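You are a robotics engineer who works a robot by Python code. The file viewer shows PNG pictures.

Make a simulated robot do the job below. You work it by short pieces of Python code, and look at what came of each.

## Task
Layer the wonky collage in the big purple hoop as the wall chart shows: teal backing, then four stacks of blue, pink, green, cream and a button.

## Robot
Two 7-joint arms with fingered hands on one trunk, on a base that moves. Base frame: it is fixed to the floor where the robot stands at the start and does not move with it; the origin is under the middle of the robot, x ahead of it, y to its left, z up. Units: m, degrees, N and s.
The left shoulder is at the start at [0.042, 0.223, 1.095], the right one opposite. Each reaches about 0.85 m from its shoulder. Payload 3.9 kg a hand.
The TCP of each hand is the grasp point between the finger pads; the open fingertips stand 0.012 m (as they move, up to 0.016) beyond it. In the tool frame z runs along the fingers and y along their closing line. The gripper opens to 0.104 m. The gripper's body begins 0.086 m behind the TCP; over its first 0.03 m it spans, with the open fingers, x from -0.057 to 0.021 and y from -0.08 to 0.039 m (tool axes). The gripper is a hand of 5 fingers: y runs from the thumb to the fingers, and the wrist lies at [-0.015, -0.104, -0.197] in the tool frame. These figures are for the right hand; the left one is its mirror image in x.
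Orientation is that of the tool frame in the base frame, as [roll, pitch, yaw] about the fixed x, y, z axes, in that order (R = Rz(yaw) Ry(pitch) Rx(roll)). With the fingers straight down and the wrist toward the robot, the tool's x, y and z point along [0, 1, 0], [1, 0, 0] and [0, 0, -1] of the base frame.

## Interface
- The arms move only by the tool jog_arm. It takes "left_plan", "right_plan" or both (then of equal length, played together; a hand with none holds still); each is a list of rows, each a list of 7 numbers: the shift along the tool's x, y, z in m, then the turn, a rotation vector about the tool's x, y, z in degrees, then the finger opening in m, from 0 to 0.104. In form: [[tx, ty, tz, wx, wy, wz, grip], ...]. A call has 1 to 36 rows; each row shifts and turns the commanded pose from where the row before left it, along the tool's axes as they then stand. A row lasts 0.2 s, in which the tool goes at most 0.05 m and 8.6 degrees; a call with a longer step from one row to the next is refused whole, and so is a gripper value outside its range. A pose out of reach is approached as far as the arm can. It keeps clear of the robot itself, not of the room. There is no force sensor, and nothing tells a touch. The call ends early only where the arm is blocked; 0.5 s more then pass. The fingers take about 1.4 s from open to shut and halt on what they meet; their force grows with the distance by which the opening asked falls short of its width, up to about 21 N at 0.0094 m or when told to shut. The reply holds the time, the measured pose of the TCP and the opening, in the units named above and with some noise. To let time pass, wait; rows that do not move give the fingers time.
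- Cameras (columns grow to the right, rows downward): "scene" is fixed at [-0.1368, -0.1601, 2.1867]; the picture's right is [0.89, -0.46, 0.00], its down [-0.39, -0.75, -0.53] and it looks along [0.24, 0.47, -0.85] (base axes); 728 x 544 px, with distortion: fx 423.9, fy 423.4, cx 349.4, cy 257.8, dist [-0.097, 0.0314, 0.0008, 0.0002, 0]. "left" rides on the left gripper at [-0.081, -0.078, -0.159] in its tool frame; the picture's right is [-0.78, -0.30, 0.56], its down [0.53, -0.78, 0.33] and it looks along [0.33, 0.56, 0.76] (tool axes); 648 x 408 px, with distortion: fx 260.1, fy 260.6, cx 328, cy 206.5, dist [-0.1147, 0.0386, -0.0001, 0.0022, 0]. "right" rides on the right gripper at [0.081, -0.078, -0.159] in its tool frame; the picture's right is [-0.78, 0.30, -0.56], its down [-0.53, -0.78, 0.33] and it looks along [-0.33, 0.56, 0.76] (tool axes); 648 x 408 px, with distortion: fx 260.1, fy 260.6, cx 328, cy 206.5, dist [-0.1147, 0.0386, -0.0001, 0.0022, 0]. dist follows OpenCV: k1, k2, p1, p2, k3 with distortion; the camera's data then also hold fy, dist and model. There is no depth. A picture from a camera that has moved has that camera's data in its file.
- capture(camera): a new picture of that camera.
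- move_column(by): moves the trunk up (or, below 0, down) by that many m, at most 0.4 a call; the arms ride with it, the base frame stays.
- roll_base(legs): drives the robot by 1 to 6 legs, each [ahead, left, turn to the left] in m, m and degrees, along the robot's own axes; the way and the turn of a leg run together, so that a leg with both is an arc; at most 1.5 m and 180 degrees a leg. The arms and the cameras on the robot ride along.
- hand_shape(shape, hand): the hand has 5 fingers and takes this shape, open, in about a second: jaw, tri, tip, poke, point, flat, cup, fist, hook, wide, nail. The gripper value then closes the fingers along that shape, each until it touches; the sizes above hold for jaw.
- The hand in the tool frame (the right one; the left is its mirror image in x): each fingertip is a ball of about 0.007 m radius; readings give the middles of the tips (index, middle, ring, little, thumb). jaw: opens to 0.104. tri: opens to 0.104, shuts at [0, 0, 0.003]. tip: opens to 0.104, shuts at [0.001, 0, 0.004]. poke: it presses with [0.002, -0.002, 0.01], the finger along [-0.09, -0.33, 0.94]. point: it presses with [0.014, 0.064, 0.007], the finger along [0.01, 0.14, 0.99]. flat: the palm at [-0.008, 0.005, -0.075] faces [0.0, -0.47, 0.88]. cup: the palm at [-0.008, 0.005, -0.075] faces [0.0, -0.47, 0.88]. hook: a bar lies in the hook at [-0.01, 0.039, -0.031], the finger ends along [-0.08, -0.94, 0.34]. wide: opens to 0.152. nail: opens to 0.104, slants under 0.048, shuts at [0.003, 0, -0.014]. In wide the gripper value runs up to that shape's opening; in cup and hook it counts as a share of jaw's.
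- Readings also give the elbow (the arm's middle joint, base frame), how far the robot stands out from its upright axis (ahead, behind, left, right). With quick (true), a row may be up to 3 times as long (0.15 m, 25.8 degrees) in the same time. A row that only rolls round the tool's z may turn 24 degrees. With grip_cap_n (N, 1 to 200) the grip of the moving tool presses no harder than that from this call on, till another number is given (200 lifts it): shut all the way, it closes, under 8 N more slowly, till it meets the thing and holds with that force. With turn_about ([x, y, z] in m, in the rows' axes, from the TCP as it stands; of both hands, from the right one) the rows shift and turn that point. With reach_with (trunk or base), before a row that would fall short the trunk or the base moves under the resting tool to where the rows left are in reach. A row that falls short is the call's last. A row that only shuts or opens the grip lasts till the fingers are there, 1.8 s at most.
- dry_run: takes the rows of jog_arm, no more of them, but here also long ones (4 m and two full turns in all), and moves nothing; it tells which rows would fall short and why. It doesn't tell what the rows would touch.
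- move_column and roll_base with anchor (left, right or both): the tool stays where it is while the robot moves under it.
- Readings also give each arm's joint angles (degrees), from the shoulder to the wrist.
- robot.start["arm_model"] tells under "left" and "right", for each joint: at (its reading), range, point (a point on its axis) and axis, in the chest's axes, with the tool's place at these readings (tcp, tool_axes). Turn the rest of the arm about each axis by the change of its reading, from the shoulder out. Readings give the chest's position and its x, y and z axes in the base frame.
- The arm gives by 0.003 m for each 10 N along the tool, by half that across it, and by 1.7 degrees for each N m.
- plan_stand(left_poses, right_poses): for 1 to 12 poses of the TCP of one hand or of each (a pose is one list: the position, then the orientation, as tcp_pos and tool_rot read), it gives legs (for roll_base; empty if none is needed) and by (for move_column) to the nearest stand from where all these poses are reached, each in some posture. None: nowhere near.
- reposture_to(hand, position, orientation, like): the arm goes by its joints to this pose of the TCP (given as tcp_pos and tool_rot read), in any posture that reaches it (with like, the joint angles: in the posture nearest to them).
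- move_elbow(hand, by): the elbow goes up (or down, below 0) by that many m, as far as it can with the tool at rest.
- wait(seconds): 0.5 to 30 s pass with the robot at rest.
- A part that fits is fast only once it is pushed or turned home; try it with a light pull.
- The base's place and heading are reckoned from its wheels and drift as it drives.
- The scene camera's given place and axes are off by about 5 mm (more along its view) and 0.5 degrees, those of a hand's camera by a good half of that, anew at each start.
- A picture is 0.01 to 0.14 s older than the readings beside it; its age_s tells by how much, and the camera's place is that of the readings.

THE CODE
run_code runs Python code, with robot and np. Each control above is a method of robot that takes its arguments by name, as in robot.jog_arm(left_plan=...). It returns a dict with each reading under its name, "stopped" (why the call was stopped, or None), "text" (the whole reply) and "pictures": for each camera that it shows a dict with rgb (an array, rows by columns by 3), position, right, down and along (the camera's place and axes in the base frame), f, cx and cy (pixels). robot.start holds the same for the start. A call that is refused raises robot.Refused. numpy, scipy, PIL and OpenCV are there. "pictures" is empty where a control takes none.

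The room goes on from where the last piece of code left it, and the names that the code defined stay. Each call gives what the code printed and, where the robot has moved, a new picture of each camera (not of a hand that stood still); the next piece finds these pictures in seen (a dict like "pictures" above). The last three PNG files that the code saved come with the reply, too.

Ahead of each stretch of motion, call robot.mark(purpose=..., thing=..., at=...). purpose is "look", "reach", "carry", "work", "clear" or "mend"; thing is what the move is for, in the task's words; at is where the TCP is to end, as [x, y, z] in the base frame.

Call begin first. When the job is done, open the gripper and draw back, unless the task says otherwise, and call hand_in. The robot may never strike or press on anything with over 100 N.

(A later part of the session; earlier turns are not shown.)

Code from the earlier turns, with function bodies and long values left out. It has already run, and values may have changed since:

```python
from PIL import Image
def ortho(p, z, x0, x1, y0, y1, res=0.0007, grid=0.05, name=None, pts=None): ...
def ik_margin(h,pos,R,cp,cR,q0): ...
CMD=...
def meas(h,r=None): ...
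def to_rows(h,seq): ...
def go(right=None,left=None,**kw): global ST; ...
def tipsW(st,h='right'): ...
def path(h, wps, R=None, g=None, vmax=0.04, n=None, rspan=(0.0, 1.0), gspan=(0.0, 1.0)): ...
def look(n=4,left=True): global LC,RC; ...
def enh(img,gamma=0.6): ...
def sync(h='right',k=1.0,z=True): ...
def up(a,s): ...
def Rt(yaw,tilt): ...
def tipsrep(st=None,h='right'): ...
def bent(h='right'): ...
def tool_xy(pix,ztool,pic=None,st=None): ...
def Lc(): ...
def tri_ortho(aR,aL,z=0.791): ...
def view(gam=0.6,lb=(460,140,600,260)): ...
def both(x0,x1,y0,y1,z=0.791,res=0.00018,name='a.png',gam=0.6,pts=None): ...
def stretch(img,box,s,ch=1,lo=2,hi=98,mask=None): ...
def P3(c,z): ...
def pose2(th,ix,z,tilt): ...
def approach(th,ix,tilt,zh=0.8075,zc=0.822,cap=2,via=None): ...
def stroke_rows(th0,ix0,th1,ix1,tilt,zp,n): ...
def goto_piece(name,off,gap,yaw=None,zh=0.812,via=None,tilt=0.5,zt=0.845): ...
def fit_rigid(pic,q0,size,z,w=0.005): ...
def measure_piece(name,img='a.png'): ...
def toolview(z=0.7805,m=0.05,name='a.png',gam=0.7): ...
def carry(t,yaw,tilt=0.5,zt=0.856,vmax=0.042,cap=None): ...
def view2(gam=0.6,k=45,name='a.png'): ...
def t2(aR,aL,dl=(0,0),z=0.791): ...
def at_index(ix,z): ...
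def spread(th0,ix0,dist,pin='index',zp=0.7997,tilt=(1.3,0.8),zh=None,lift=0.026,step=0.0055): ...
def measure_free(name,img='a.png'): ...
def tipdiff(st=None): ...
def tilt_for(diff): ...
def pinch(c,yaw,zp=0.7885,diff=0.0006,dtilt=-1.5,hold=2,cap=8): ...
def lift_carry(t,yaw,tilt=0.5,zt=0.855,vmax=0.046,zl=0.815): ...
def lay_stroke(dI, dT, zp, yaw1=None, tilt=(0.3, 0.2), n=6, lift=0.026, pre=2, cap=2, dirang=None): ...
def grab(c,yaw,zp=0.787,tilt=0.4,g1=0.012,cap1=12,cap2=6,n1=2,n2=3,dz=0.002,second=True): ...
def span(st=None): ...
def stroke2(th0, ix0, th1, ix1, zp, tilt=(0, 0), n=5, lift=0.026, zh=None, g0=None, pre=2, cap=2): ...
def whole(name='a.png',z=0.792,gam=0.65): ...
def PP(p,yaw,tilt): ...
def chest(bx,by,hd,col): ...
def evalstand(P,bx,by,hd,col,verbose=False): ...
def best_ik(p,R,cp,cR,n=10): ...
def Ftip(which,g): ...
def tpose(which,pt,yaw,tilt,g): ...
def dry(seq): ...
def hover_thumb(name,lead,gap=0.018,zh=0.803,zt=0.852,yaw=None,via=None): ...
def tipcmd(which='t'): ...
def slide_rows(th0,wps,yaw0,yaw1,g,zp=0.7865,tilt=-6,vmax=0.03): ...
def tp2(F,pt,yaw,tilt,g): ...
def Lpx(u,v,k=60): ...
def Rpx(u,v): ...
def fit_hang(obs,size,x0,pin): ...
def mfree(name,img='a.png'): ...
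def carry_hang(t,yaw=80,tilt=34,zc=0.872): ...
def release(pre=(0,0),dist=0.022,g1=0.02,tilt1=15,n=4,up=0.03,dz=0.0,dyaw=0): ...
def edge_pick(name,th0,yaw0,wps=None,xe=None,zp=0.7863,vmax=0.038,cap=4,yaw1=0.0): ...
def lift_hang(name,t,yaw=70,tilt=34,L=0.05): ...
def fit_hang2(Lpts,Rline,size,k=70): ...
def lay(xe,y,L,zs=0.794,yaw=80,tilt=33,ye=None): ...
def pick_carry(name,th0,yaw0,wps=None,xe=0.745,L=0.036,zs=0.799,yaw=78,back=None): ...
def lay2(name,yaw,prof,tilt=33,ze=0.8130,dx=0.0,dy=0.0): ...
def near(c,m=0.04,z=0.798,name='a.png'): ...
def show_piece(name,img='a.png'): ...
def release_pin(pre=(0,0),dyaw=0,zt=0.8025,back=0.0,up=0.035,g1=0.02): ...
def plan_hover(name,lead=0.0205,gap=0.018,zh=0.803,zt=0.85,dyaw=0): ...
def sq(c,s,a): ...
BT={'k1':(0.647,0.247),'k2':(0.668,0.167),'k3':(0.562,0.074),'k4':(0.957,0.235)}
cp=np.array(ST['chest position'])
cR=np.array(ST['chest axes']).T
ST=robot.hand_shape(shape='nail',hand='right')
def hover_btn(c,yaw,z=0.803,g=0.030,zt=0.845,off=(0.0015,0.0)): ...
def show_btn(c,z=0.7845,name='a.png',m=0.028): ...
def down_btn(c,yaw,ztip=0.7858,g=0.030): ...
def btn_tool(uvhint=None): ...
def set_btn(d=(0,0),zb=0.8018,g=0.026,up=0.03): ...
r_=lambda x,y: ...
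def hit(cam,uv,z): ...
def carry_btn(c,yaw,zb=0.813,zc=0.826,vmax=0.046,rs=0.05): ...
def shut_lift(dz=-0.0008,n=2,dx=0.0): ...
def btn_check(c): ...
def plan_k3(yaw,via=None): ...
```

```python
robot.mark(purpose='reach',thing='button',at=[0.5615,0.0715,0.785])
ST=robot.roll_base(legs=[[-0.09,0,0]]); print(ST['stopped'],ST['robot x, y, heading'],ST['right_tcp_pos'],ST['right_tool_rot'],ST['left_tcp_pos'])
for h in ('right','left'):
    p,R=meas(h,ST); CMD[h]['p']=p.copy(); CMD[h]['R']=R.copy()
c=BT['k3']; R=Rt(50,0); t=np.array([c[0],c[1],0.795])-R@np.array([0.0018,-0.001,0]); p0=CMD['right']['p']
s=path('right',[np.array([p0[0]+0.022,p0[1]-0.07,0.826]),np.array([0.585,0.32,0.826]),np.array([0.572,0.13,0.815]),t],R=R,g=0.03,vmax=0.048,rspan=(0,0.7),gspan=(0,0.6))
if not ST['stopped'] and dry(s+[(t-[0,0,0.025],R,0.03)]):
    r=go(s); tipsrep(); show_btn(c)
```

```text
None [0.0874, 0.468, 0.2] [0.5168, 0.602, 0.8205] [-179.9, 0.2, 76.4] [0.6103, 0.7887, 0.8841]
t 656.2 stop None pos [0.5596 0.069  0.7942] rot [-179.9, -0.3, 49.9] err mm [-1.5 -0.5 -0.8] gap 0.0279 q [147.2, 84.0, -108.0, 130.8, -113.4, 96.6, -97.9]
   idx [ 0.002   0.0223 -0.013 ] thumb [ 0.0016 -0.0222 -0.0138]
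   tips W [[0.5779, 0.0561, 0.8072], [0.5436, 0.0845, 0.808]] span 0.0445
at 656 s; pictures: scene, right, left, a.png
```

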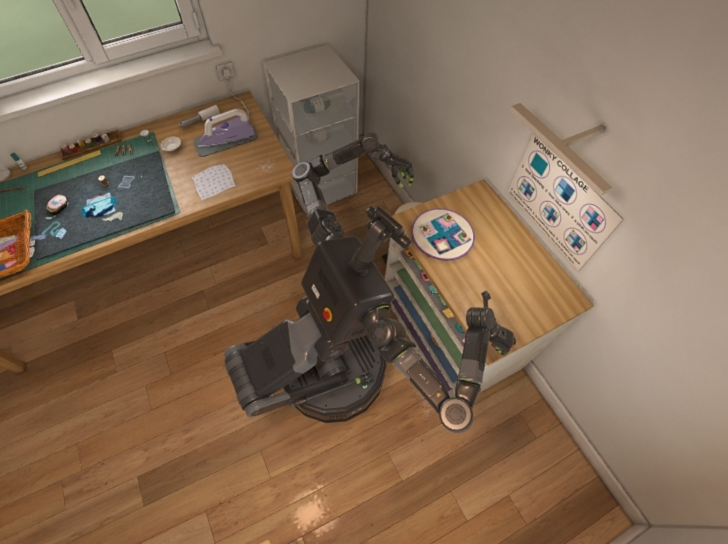

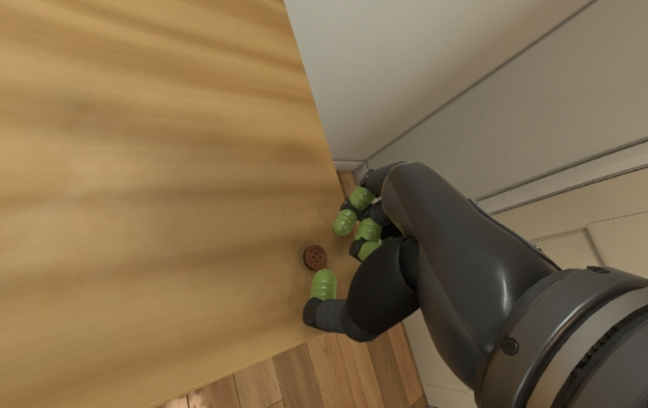

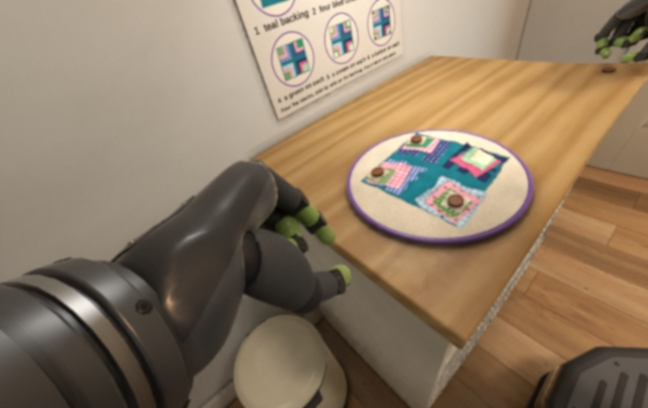

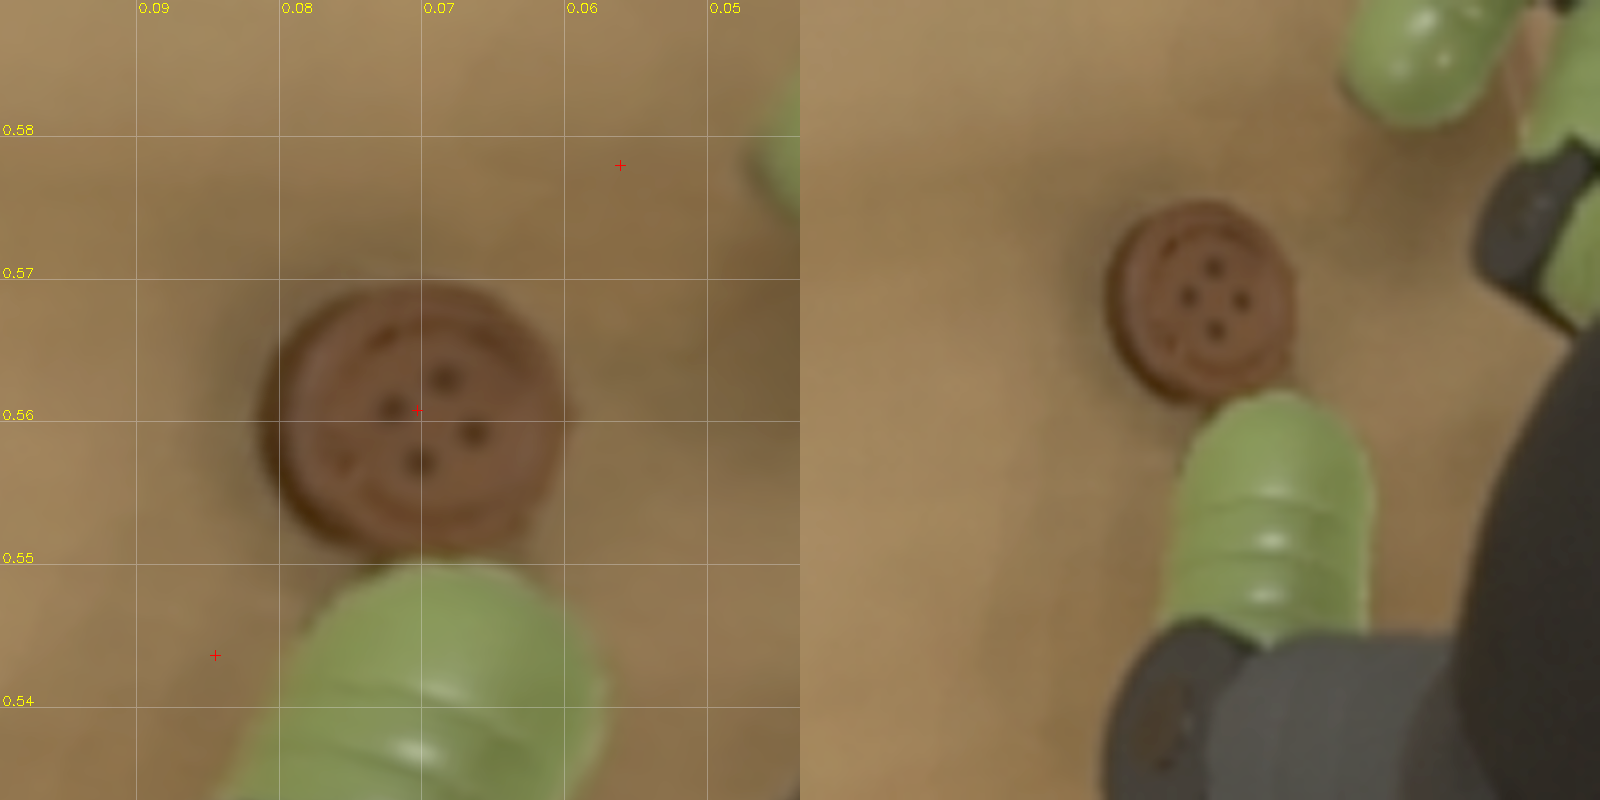

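```python
r=down_btn((0.5608,0.0701),50)
show_btn((0.560,0.0693))
```

```text
t 657.5 stop None pos [0.5613 0.0703 0.7735] rot [179.9, 0.3, 49.8] err mm [1.7 1.5 1.1] gap 0.0283 q [144.2, 84.5, -109.4, 131.7, -116.7, 94.5, -96.3]
   idx [ 0.0022  0.0228 -0.0145] thumb [ 0.0017 -0.0224 -0.015 ]
   tips W [[0.5802, 0.0573, 0.788], [0.5453, 0.0861, 0.7885]] span 0.0452
at 658 s; pictures: scene, right, a.png
```

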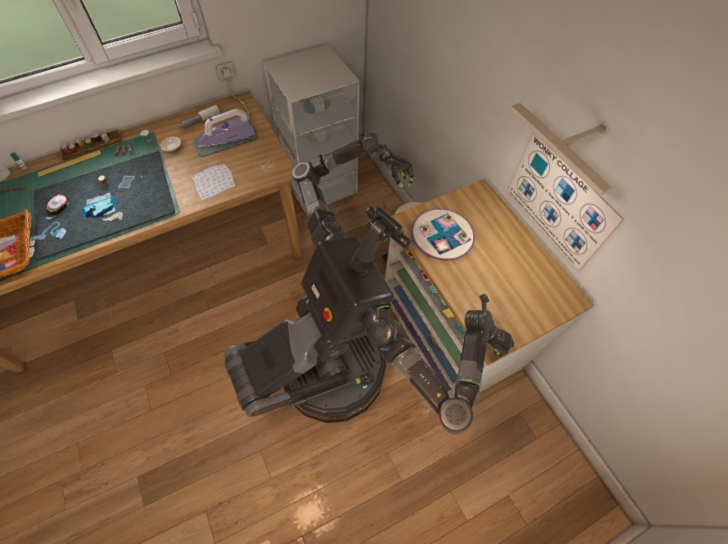

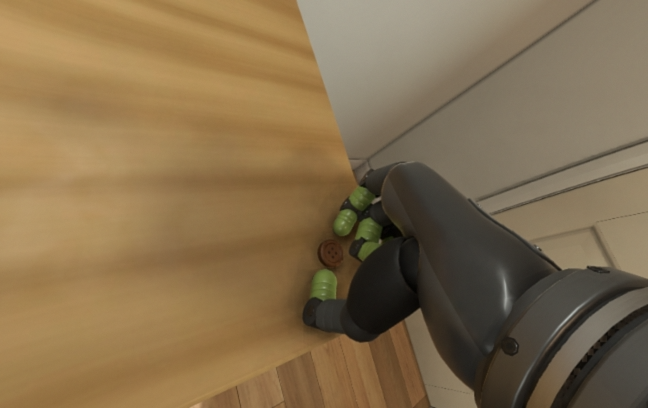

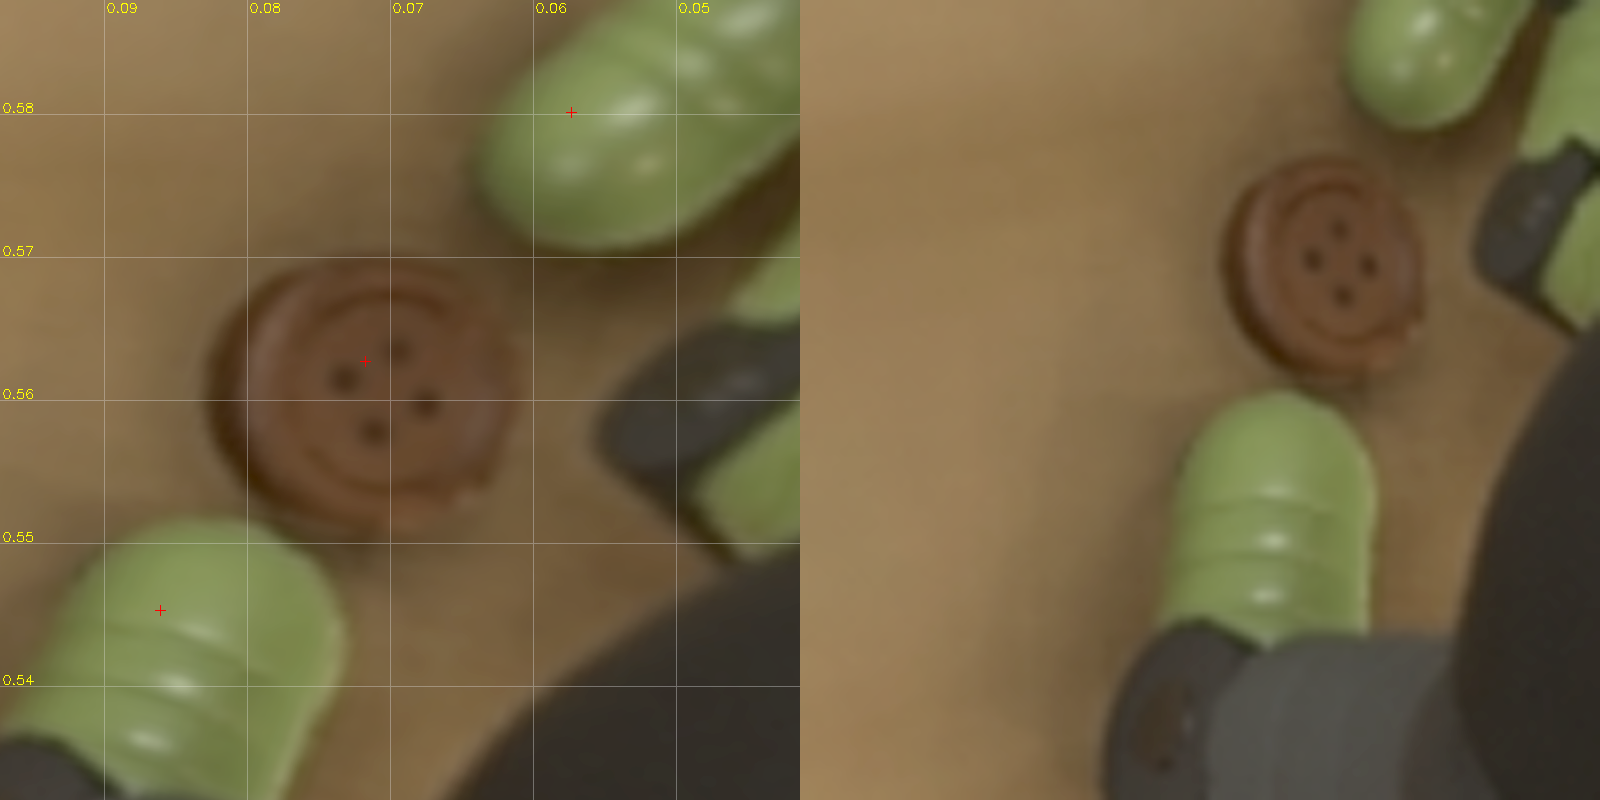

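```python
BTGT=(0.6207,0.4998,0.79)
r=shut_lift(dz=-0.001,dx=0.0)
T=tipsW(ST)[[0,4]].mean(0); show_btn(T[:2],z=ST['right_tcp_pos'][2]+0.0122)
```

```text
t 658.7 stop None pos [0.5601 0.0675 0.7732] rot [179.8, 0.2, 49.8] err mm [ 0.5 -1.3  1.8] gap 0.0167 q [144.1, 84.6, -109.4, 131.8, -116.9, 94.4, -96.4]
   idx [ 0.0035  0.014  -0.014 ] thumb [ 0.0026 -0.0173 -0.0146]
   tips W [[0.573, 0.0612, 0.7872], [0.5486, 0.0807, 0.7877]] span 0.0313
t 659.7 stop None pos [0.5608 0.0682 0.7879] rot [180.0, 0.3, 49.9] err mm [ 1.2 -0.6  0.5] gap 0.0138 q [145.3, 84.0, -107.5, 131.2, -114.5, 96.3, -97.5]
   idx [ 0.0032  0.0148 -0.0129] thumb [ 0.0026 -0.0153 -0.0151]
   tips W [[0.5742, 0.0612, 0.8008], [0.5508, 0.0801, 0.803]] span 0.0302
at 660 s; pictures: scene, right, a.png
```

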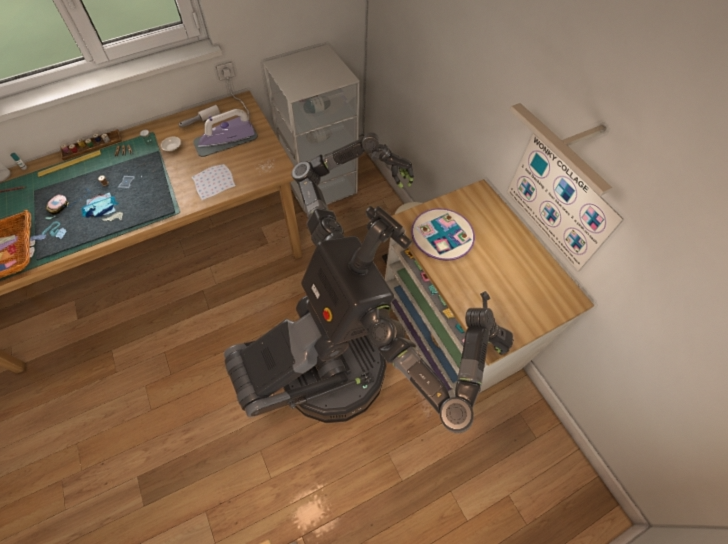

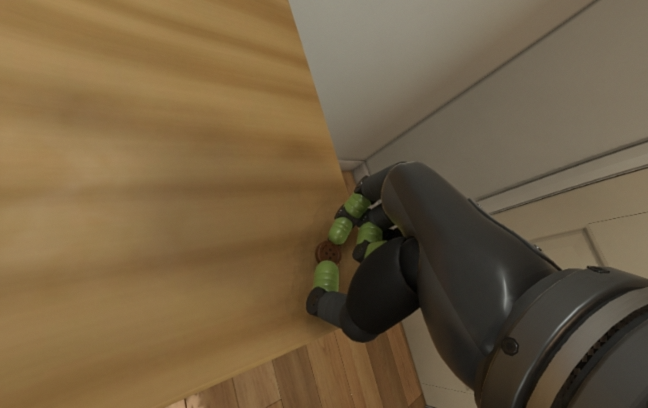

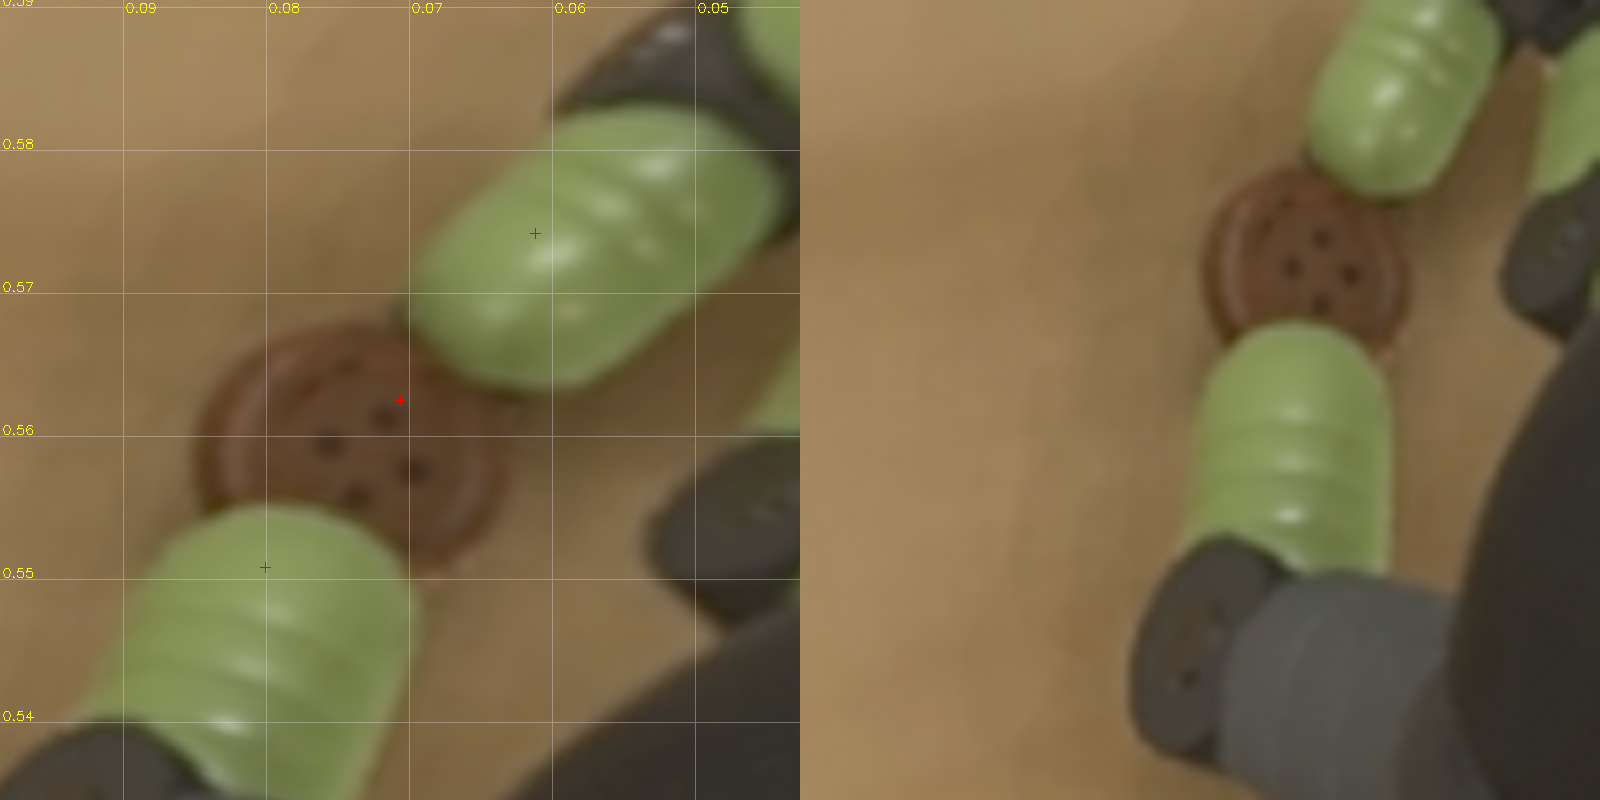

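```python
FB=np.array([0.003,-0.002,-0.0122])
r=carry_btn((0.6207,0.4998),58,zc=0.824,zb=0.814)
btn_check((0.6207,0.4998)); print(RC['position'])
```

```text
t 663.7 stop None pos [0.6215 0.4988 0.8006] rot [-180.0, 0.1, 57.9] err mm [ 0.7  2.6 -1.2] gap 0.0137 q [139.3, 3.9, -100.6, 98.6, -95.4, 98.5, -57.5]
   idx [ 0.0032  0.0148 -0.0129] thumb [ 0.0026 -0.0153 -0.0151]
   tips W [[0.6357, 0.4937, 0.8135], [0.6099, 0.5092, 0.8157]] span 0.0302
button top [0.6214 0.5024 0.8128]
[0.59712242 0.60696189 0.95917253]
at 664 s; pictures: scene, right, a.png
```

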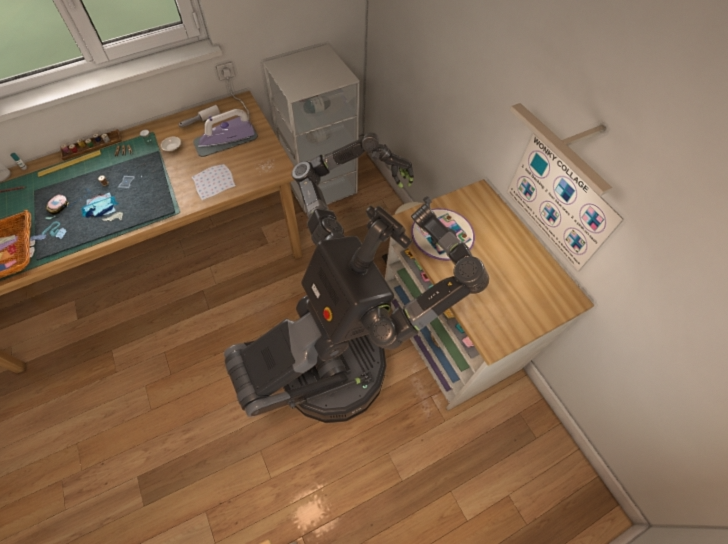

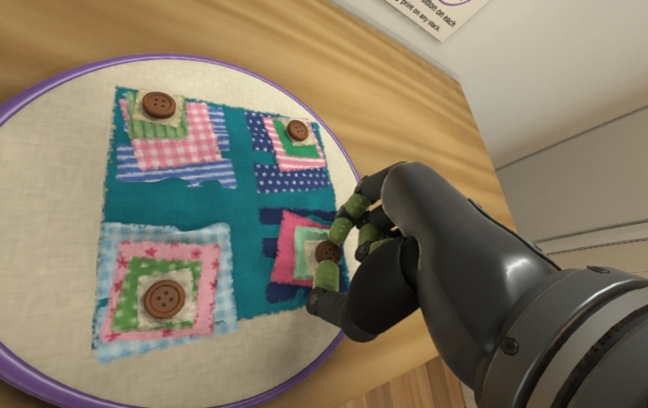

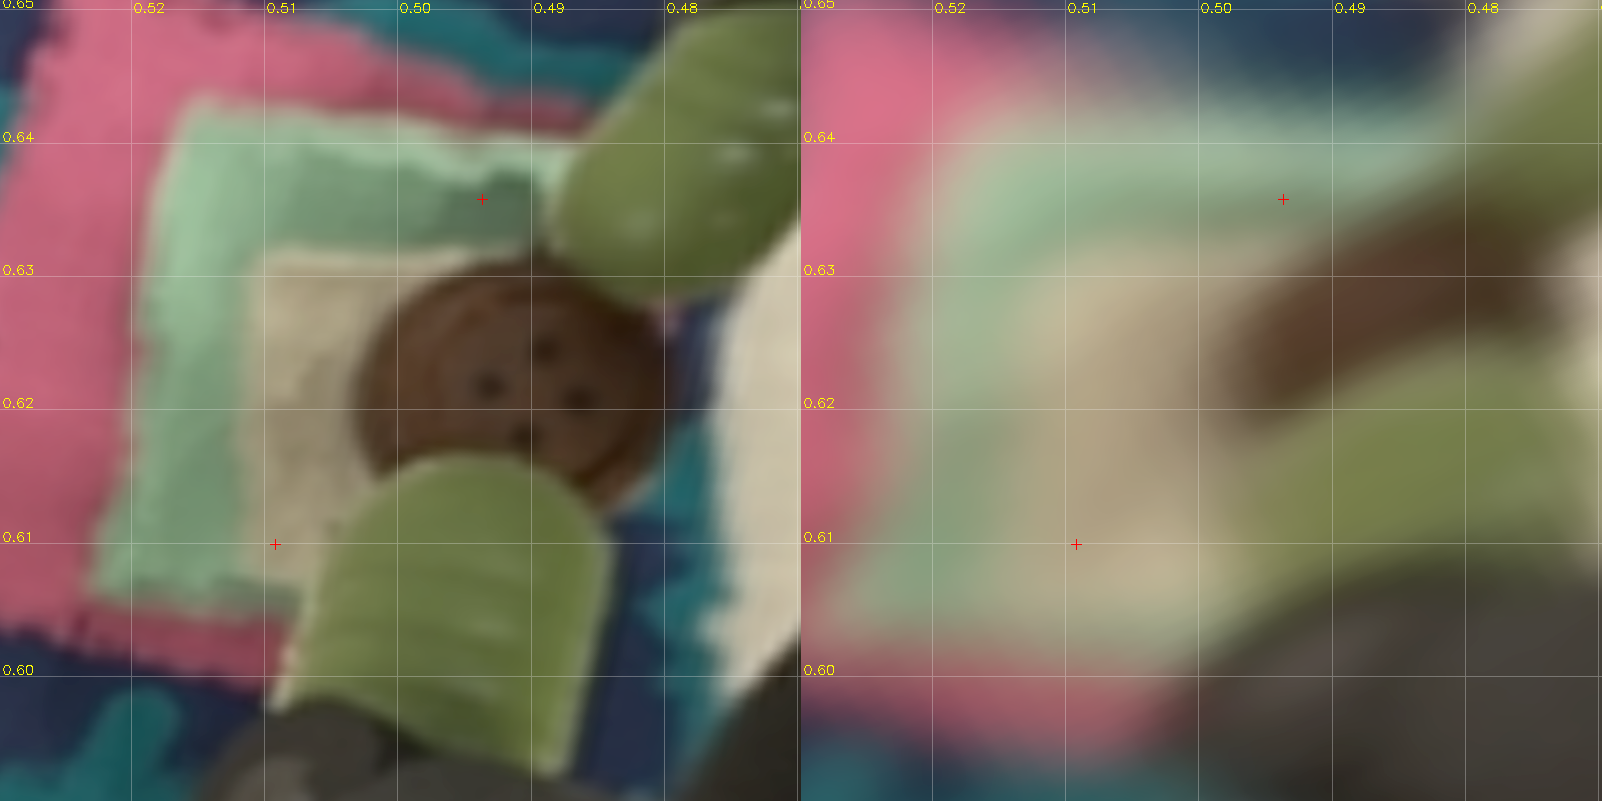

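```python
r=set_btn((0.0005,-0.0008),zb=0.8028,up=0.045)
look(5); near((0.6207,0.4998),m=0.03,z=0.800)
Image.fromarray(enh(ortho(RC,0.795,0.555,0.775,0.45,0.665,res=0.00018,grid=0.02),0.8)).save('b.png')
```

```text
t 664.6 stop None pos [0.6196 0.4963 0.7922] rot [-180.0, 0.1, 57.9] err mm [-2.4 -1.7  1.6] gap 0.0133 q [138.5, 4.0, -101.3, 99.4, -96.1, 98.0, -56.5]
   idx [ 0.004   0.0139 -0.0131] thumb [ 0.0026 -0.0153 -0.0151]
   tips W [[0.6335, 0.4923, 0.8053], [0.608, 0.5067, 0.8073]] span 0.0293
t 666.6 stop None pos [0.619  0.4946 0.8347] rot [-179.9, 0.1, 57.9] err mm [-3.  -3.4 -0.9] gap 0.026 q [142.0, 4.7, -98.0, 97.0, -93.0, 100.7, -60.5]
   idx [ 0.0025  0.0209 -0.0136] thumb [ 0.002  -0.0213 -0.0154]
   tips W [[0.6381, 0.4856, 0.8483], [0.6021, 0.5076, 0.8501]] span 0.0422
at 667 s; pictures: scene, right, a.png, b.png
```

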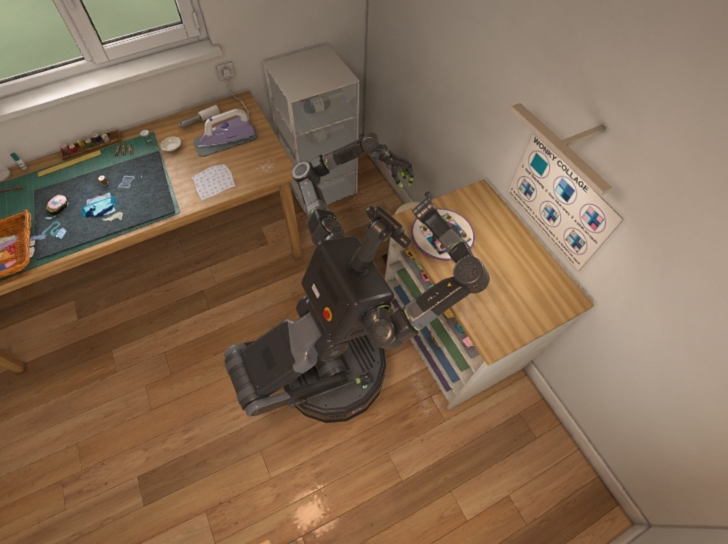

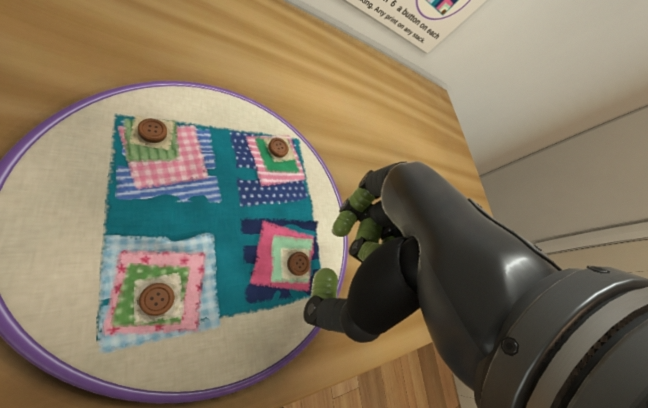

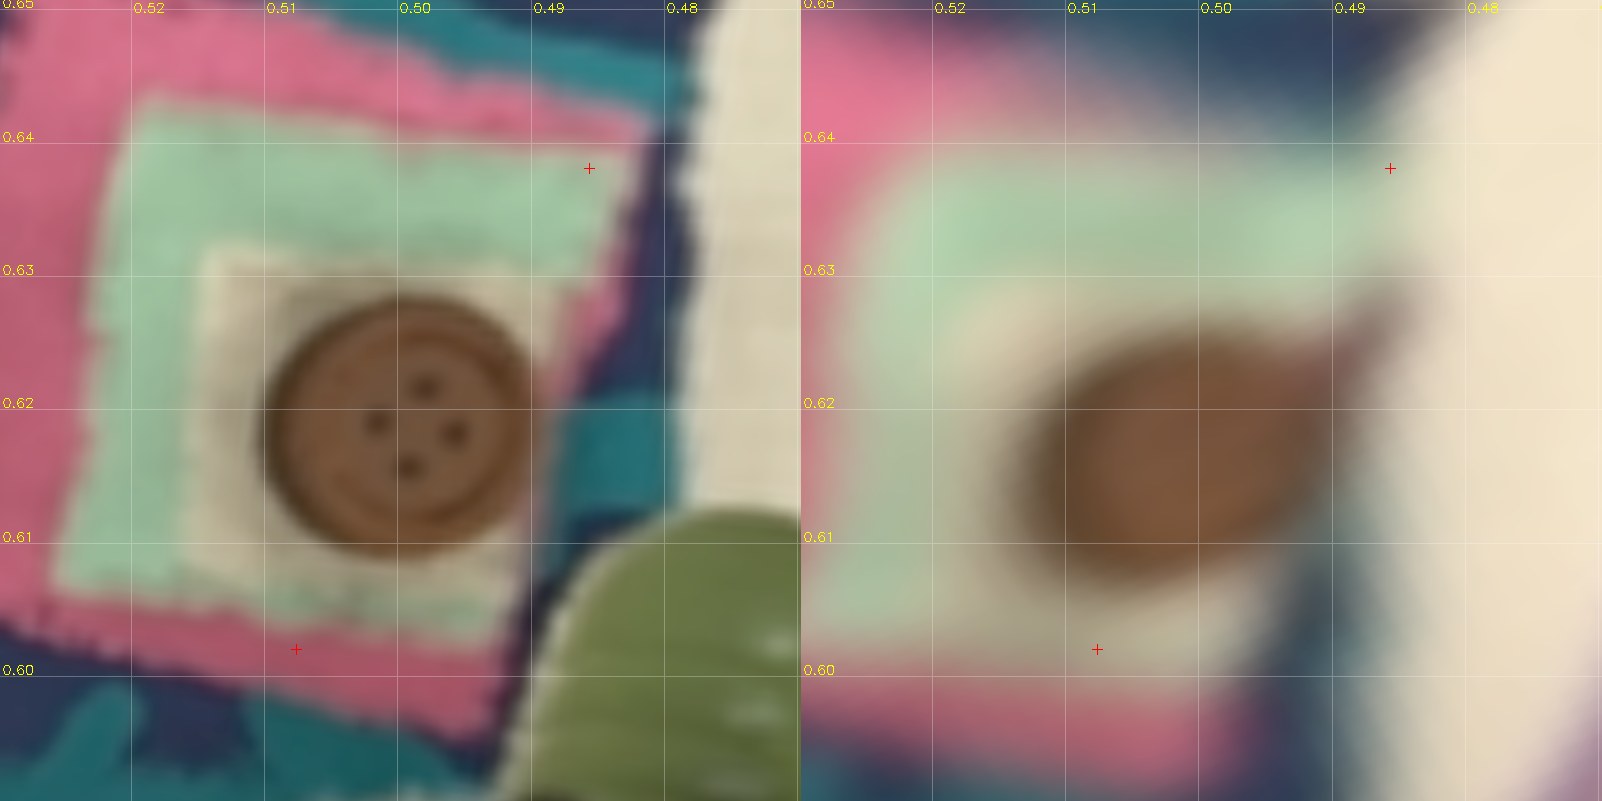

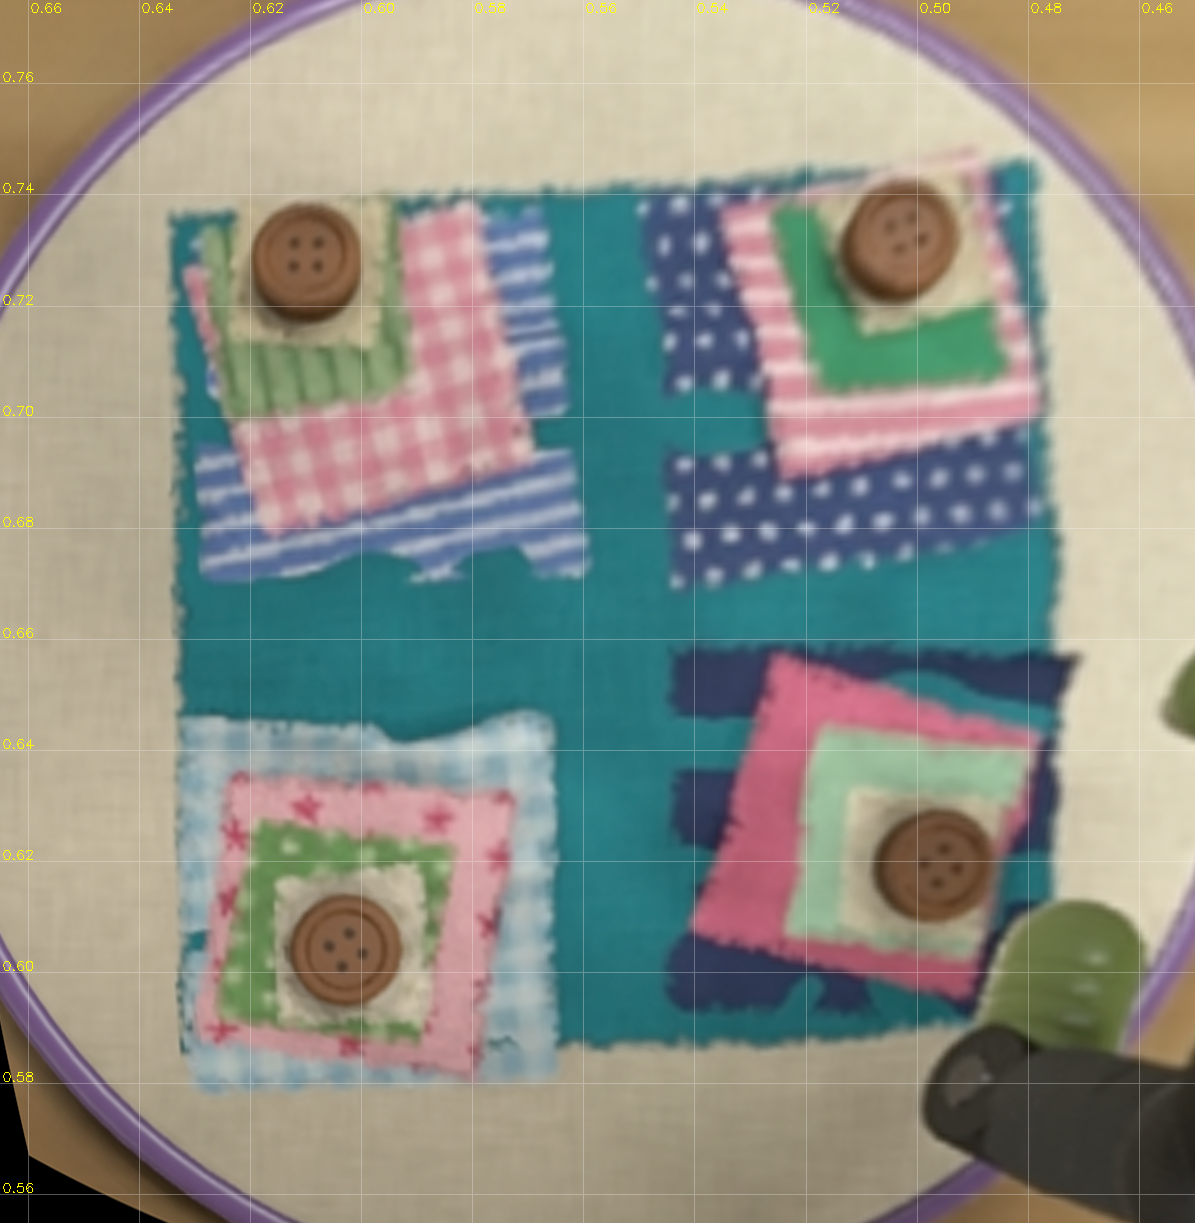

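```python
sync('right'); sync('left'); p0=CMD['right']['p']; l0=CMD['left']['p']
tr=np.array([0.56,0.37,0.90]); tl=l0+[-0.05,0.02,0.03]
sr=path('right',[p0+[-0.004,-0.015,0.03],tr],R=CMD['right']['R'],g=0.104,n=8,gspan=(0.1,1))
sl=path('left',[tl],R=CMD['left']['R'],g=0.104,n=8)
d=robot.dry_run(right_plan=to_rows('right',sr),left_plan=to_rows('left',sl)); print(d['text'][:300])
if 'fall short' not in d['text']:
    robot.mark(purpose='clear',thing='collage',at=[float(v) for v in tr])
    r=go(sr,sl,grip_cap_n=200)
    look(5); A=RC
    ST=robot.wait(seconds=3); look(5)
    a=ortho(A,0.795,0.565,0.765,0.455,0.655,res=0.00025,grid=0.02); b=ortho(RC,0.795,0.565,0.765,0.455,0.655,res=0.00025,grid=0.02)
    Image.fromarray(enh(np.hstack([a,b]),0.8)).save('a.png')
    Image.fromarray(up(enh(LC['rgb'],0.9)[110:260,330:560],6)).save('b.png')
    print(ST['right_finger_gap'],ST['left_finger_gap'])
```

```text
every row is in reach
left fingertips at the last pose, as now bent (base frame): [[0.576, 0.799, 0.914], [0.561, 0.839, 0.95], [0.567, 0.857, 0.949], [0.572, 0.869, 0.95], [0.546, 0.814, 0.907]]
right fingertips at the last pose, as now bent (base frame): [[0.58, 0.362, 0.915], [0.552, 0.365, 0.949
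t 668.6 stop None pos [0.5614 0.3709 0.9032] rot [179.9, -0.1, 57.9] err mm [1.4 0.9 3.2] gap 0.0954 q [151.9, 27.4, -91.6, 117.3, -84.3, 107.1, -63.6]
   idx [0.     0.0547 0.004 ] thumb [-0.0004 -0.0565  0.0017]
t 668.6 stop None pos [0.5606 0.8077 0.9128] rot [163.9, 25.8, 56.5] err mm [ 0.  -1.  -1.3] gap 0.0944 q [79.1, 94.2, -30.4, 106.3, 132.8, -66.5, -4.9]
   idx [0.0003 0.0545 0.0029] thumb [-0.0003 -0.0564  0.0031]
0.0949 0.0952
at 673 s; pictures: scene, right, left, a.png, b.png
```

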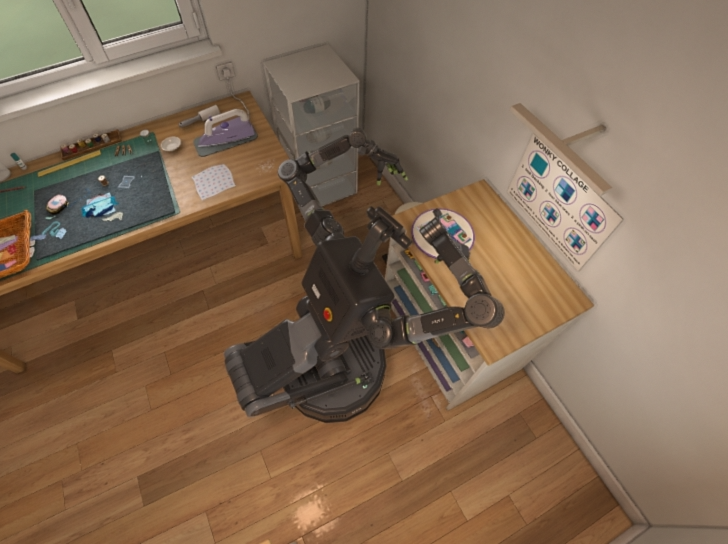

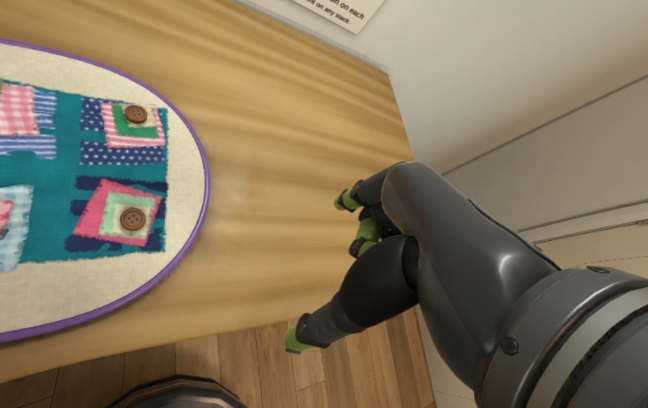

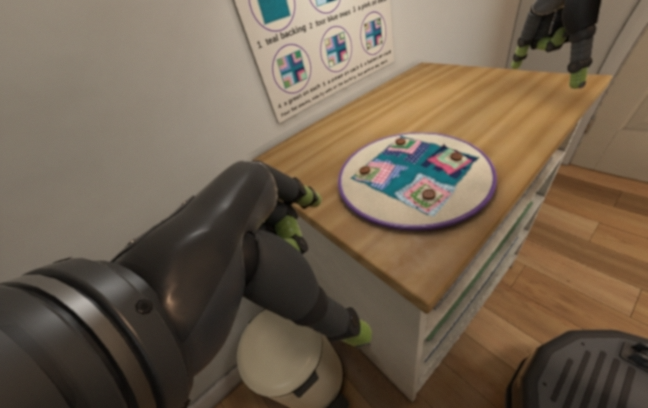

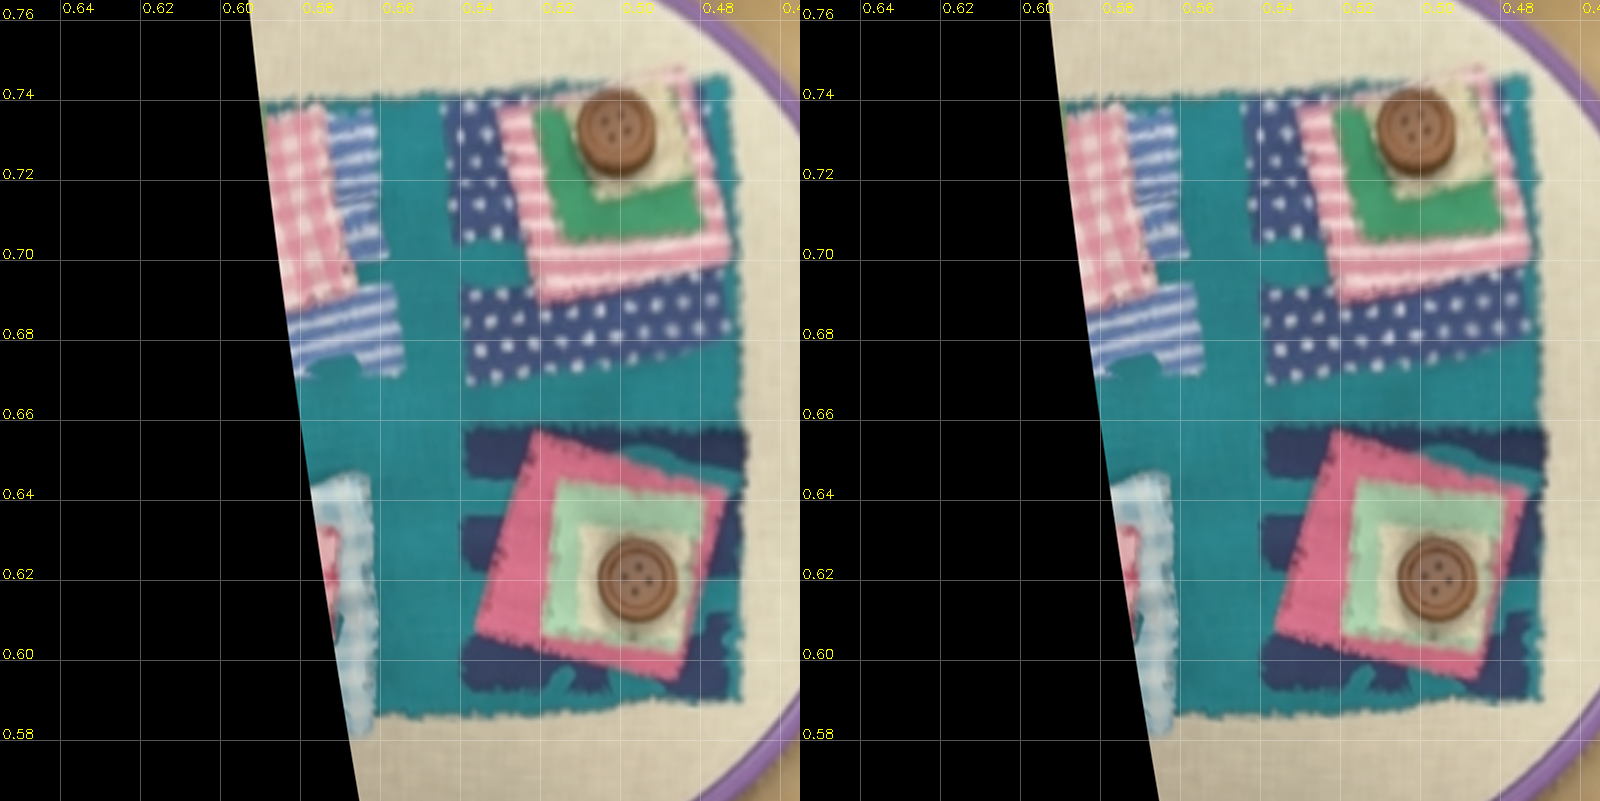

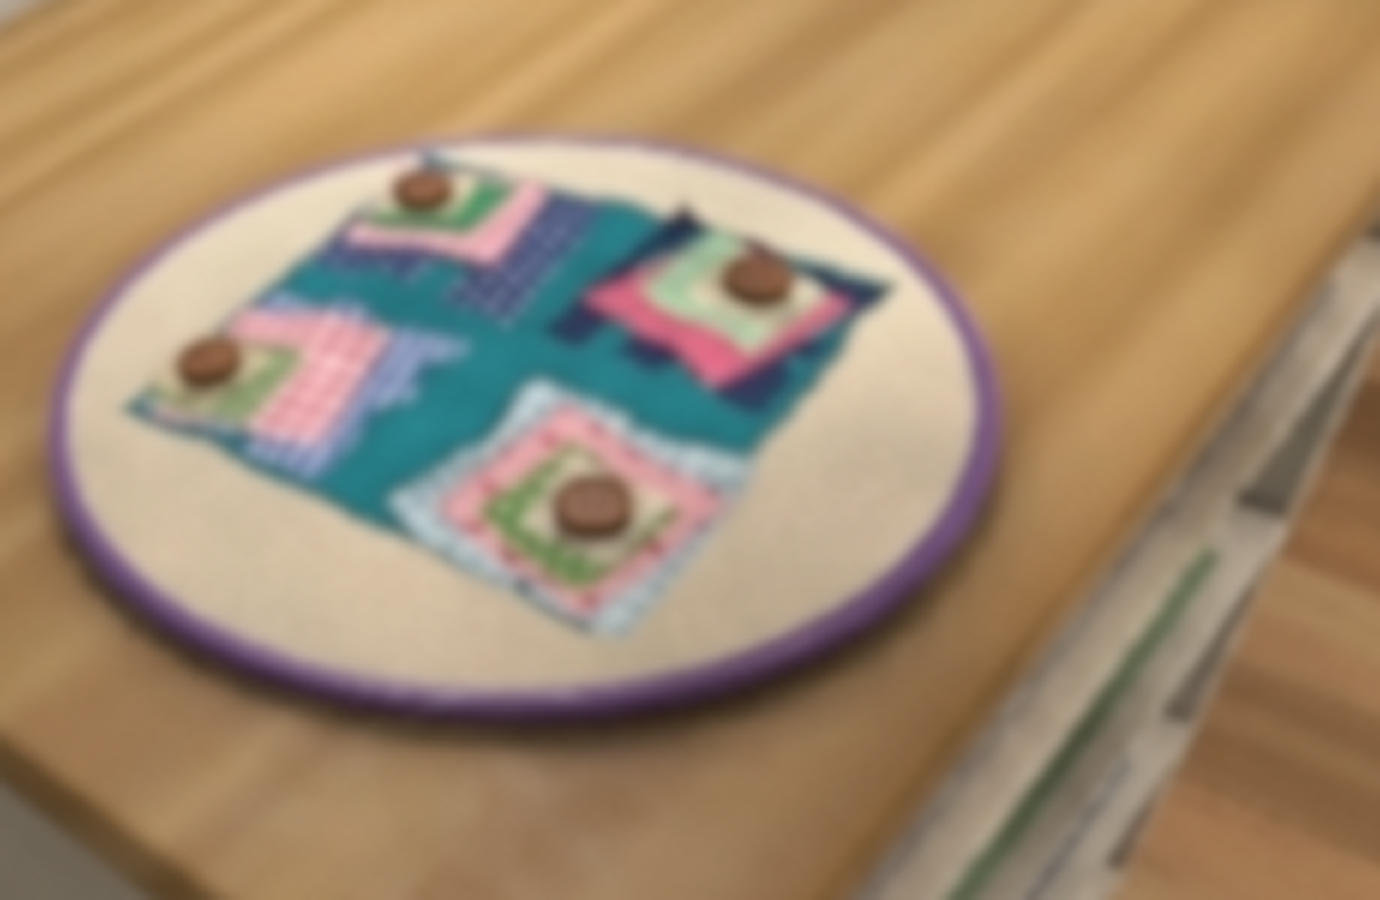

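Request:
hand_in()

```text
Handed in.
```

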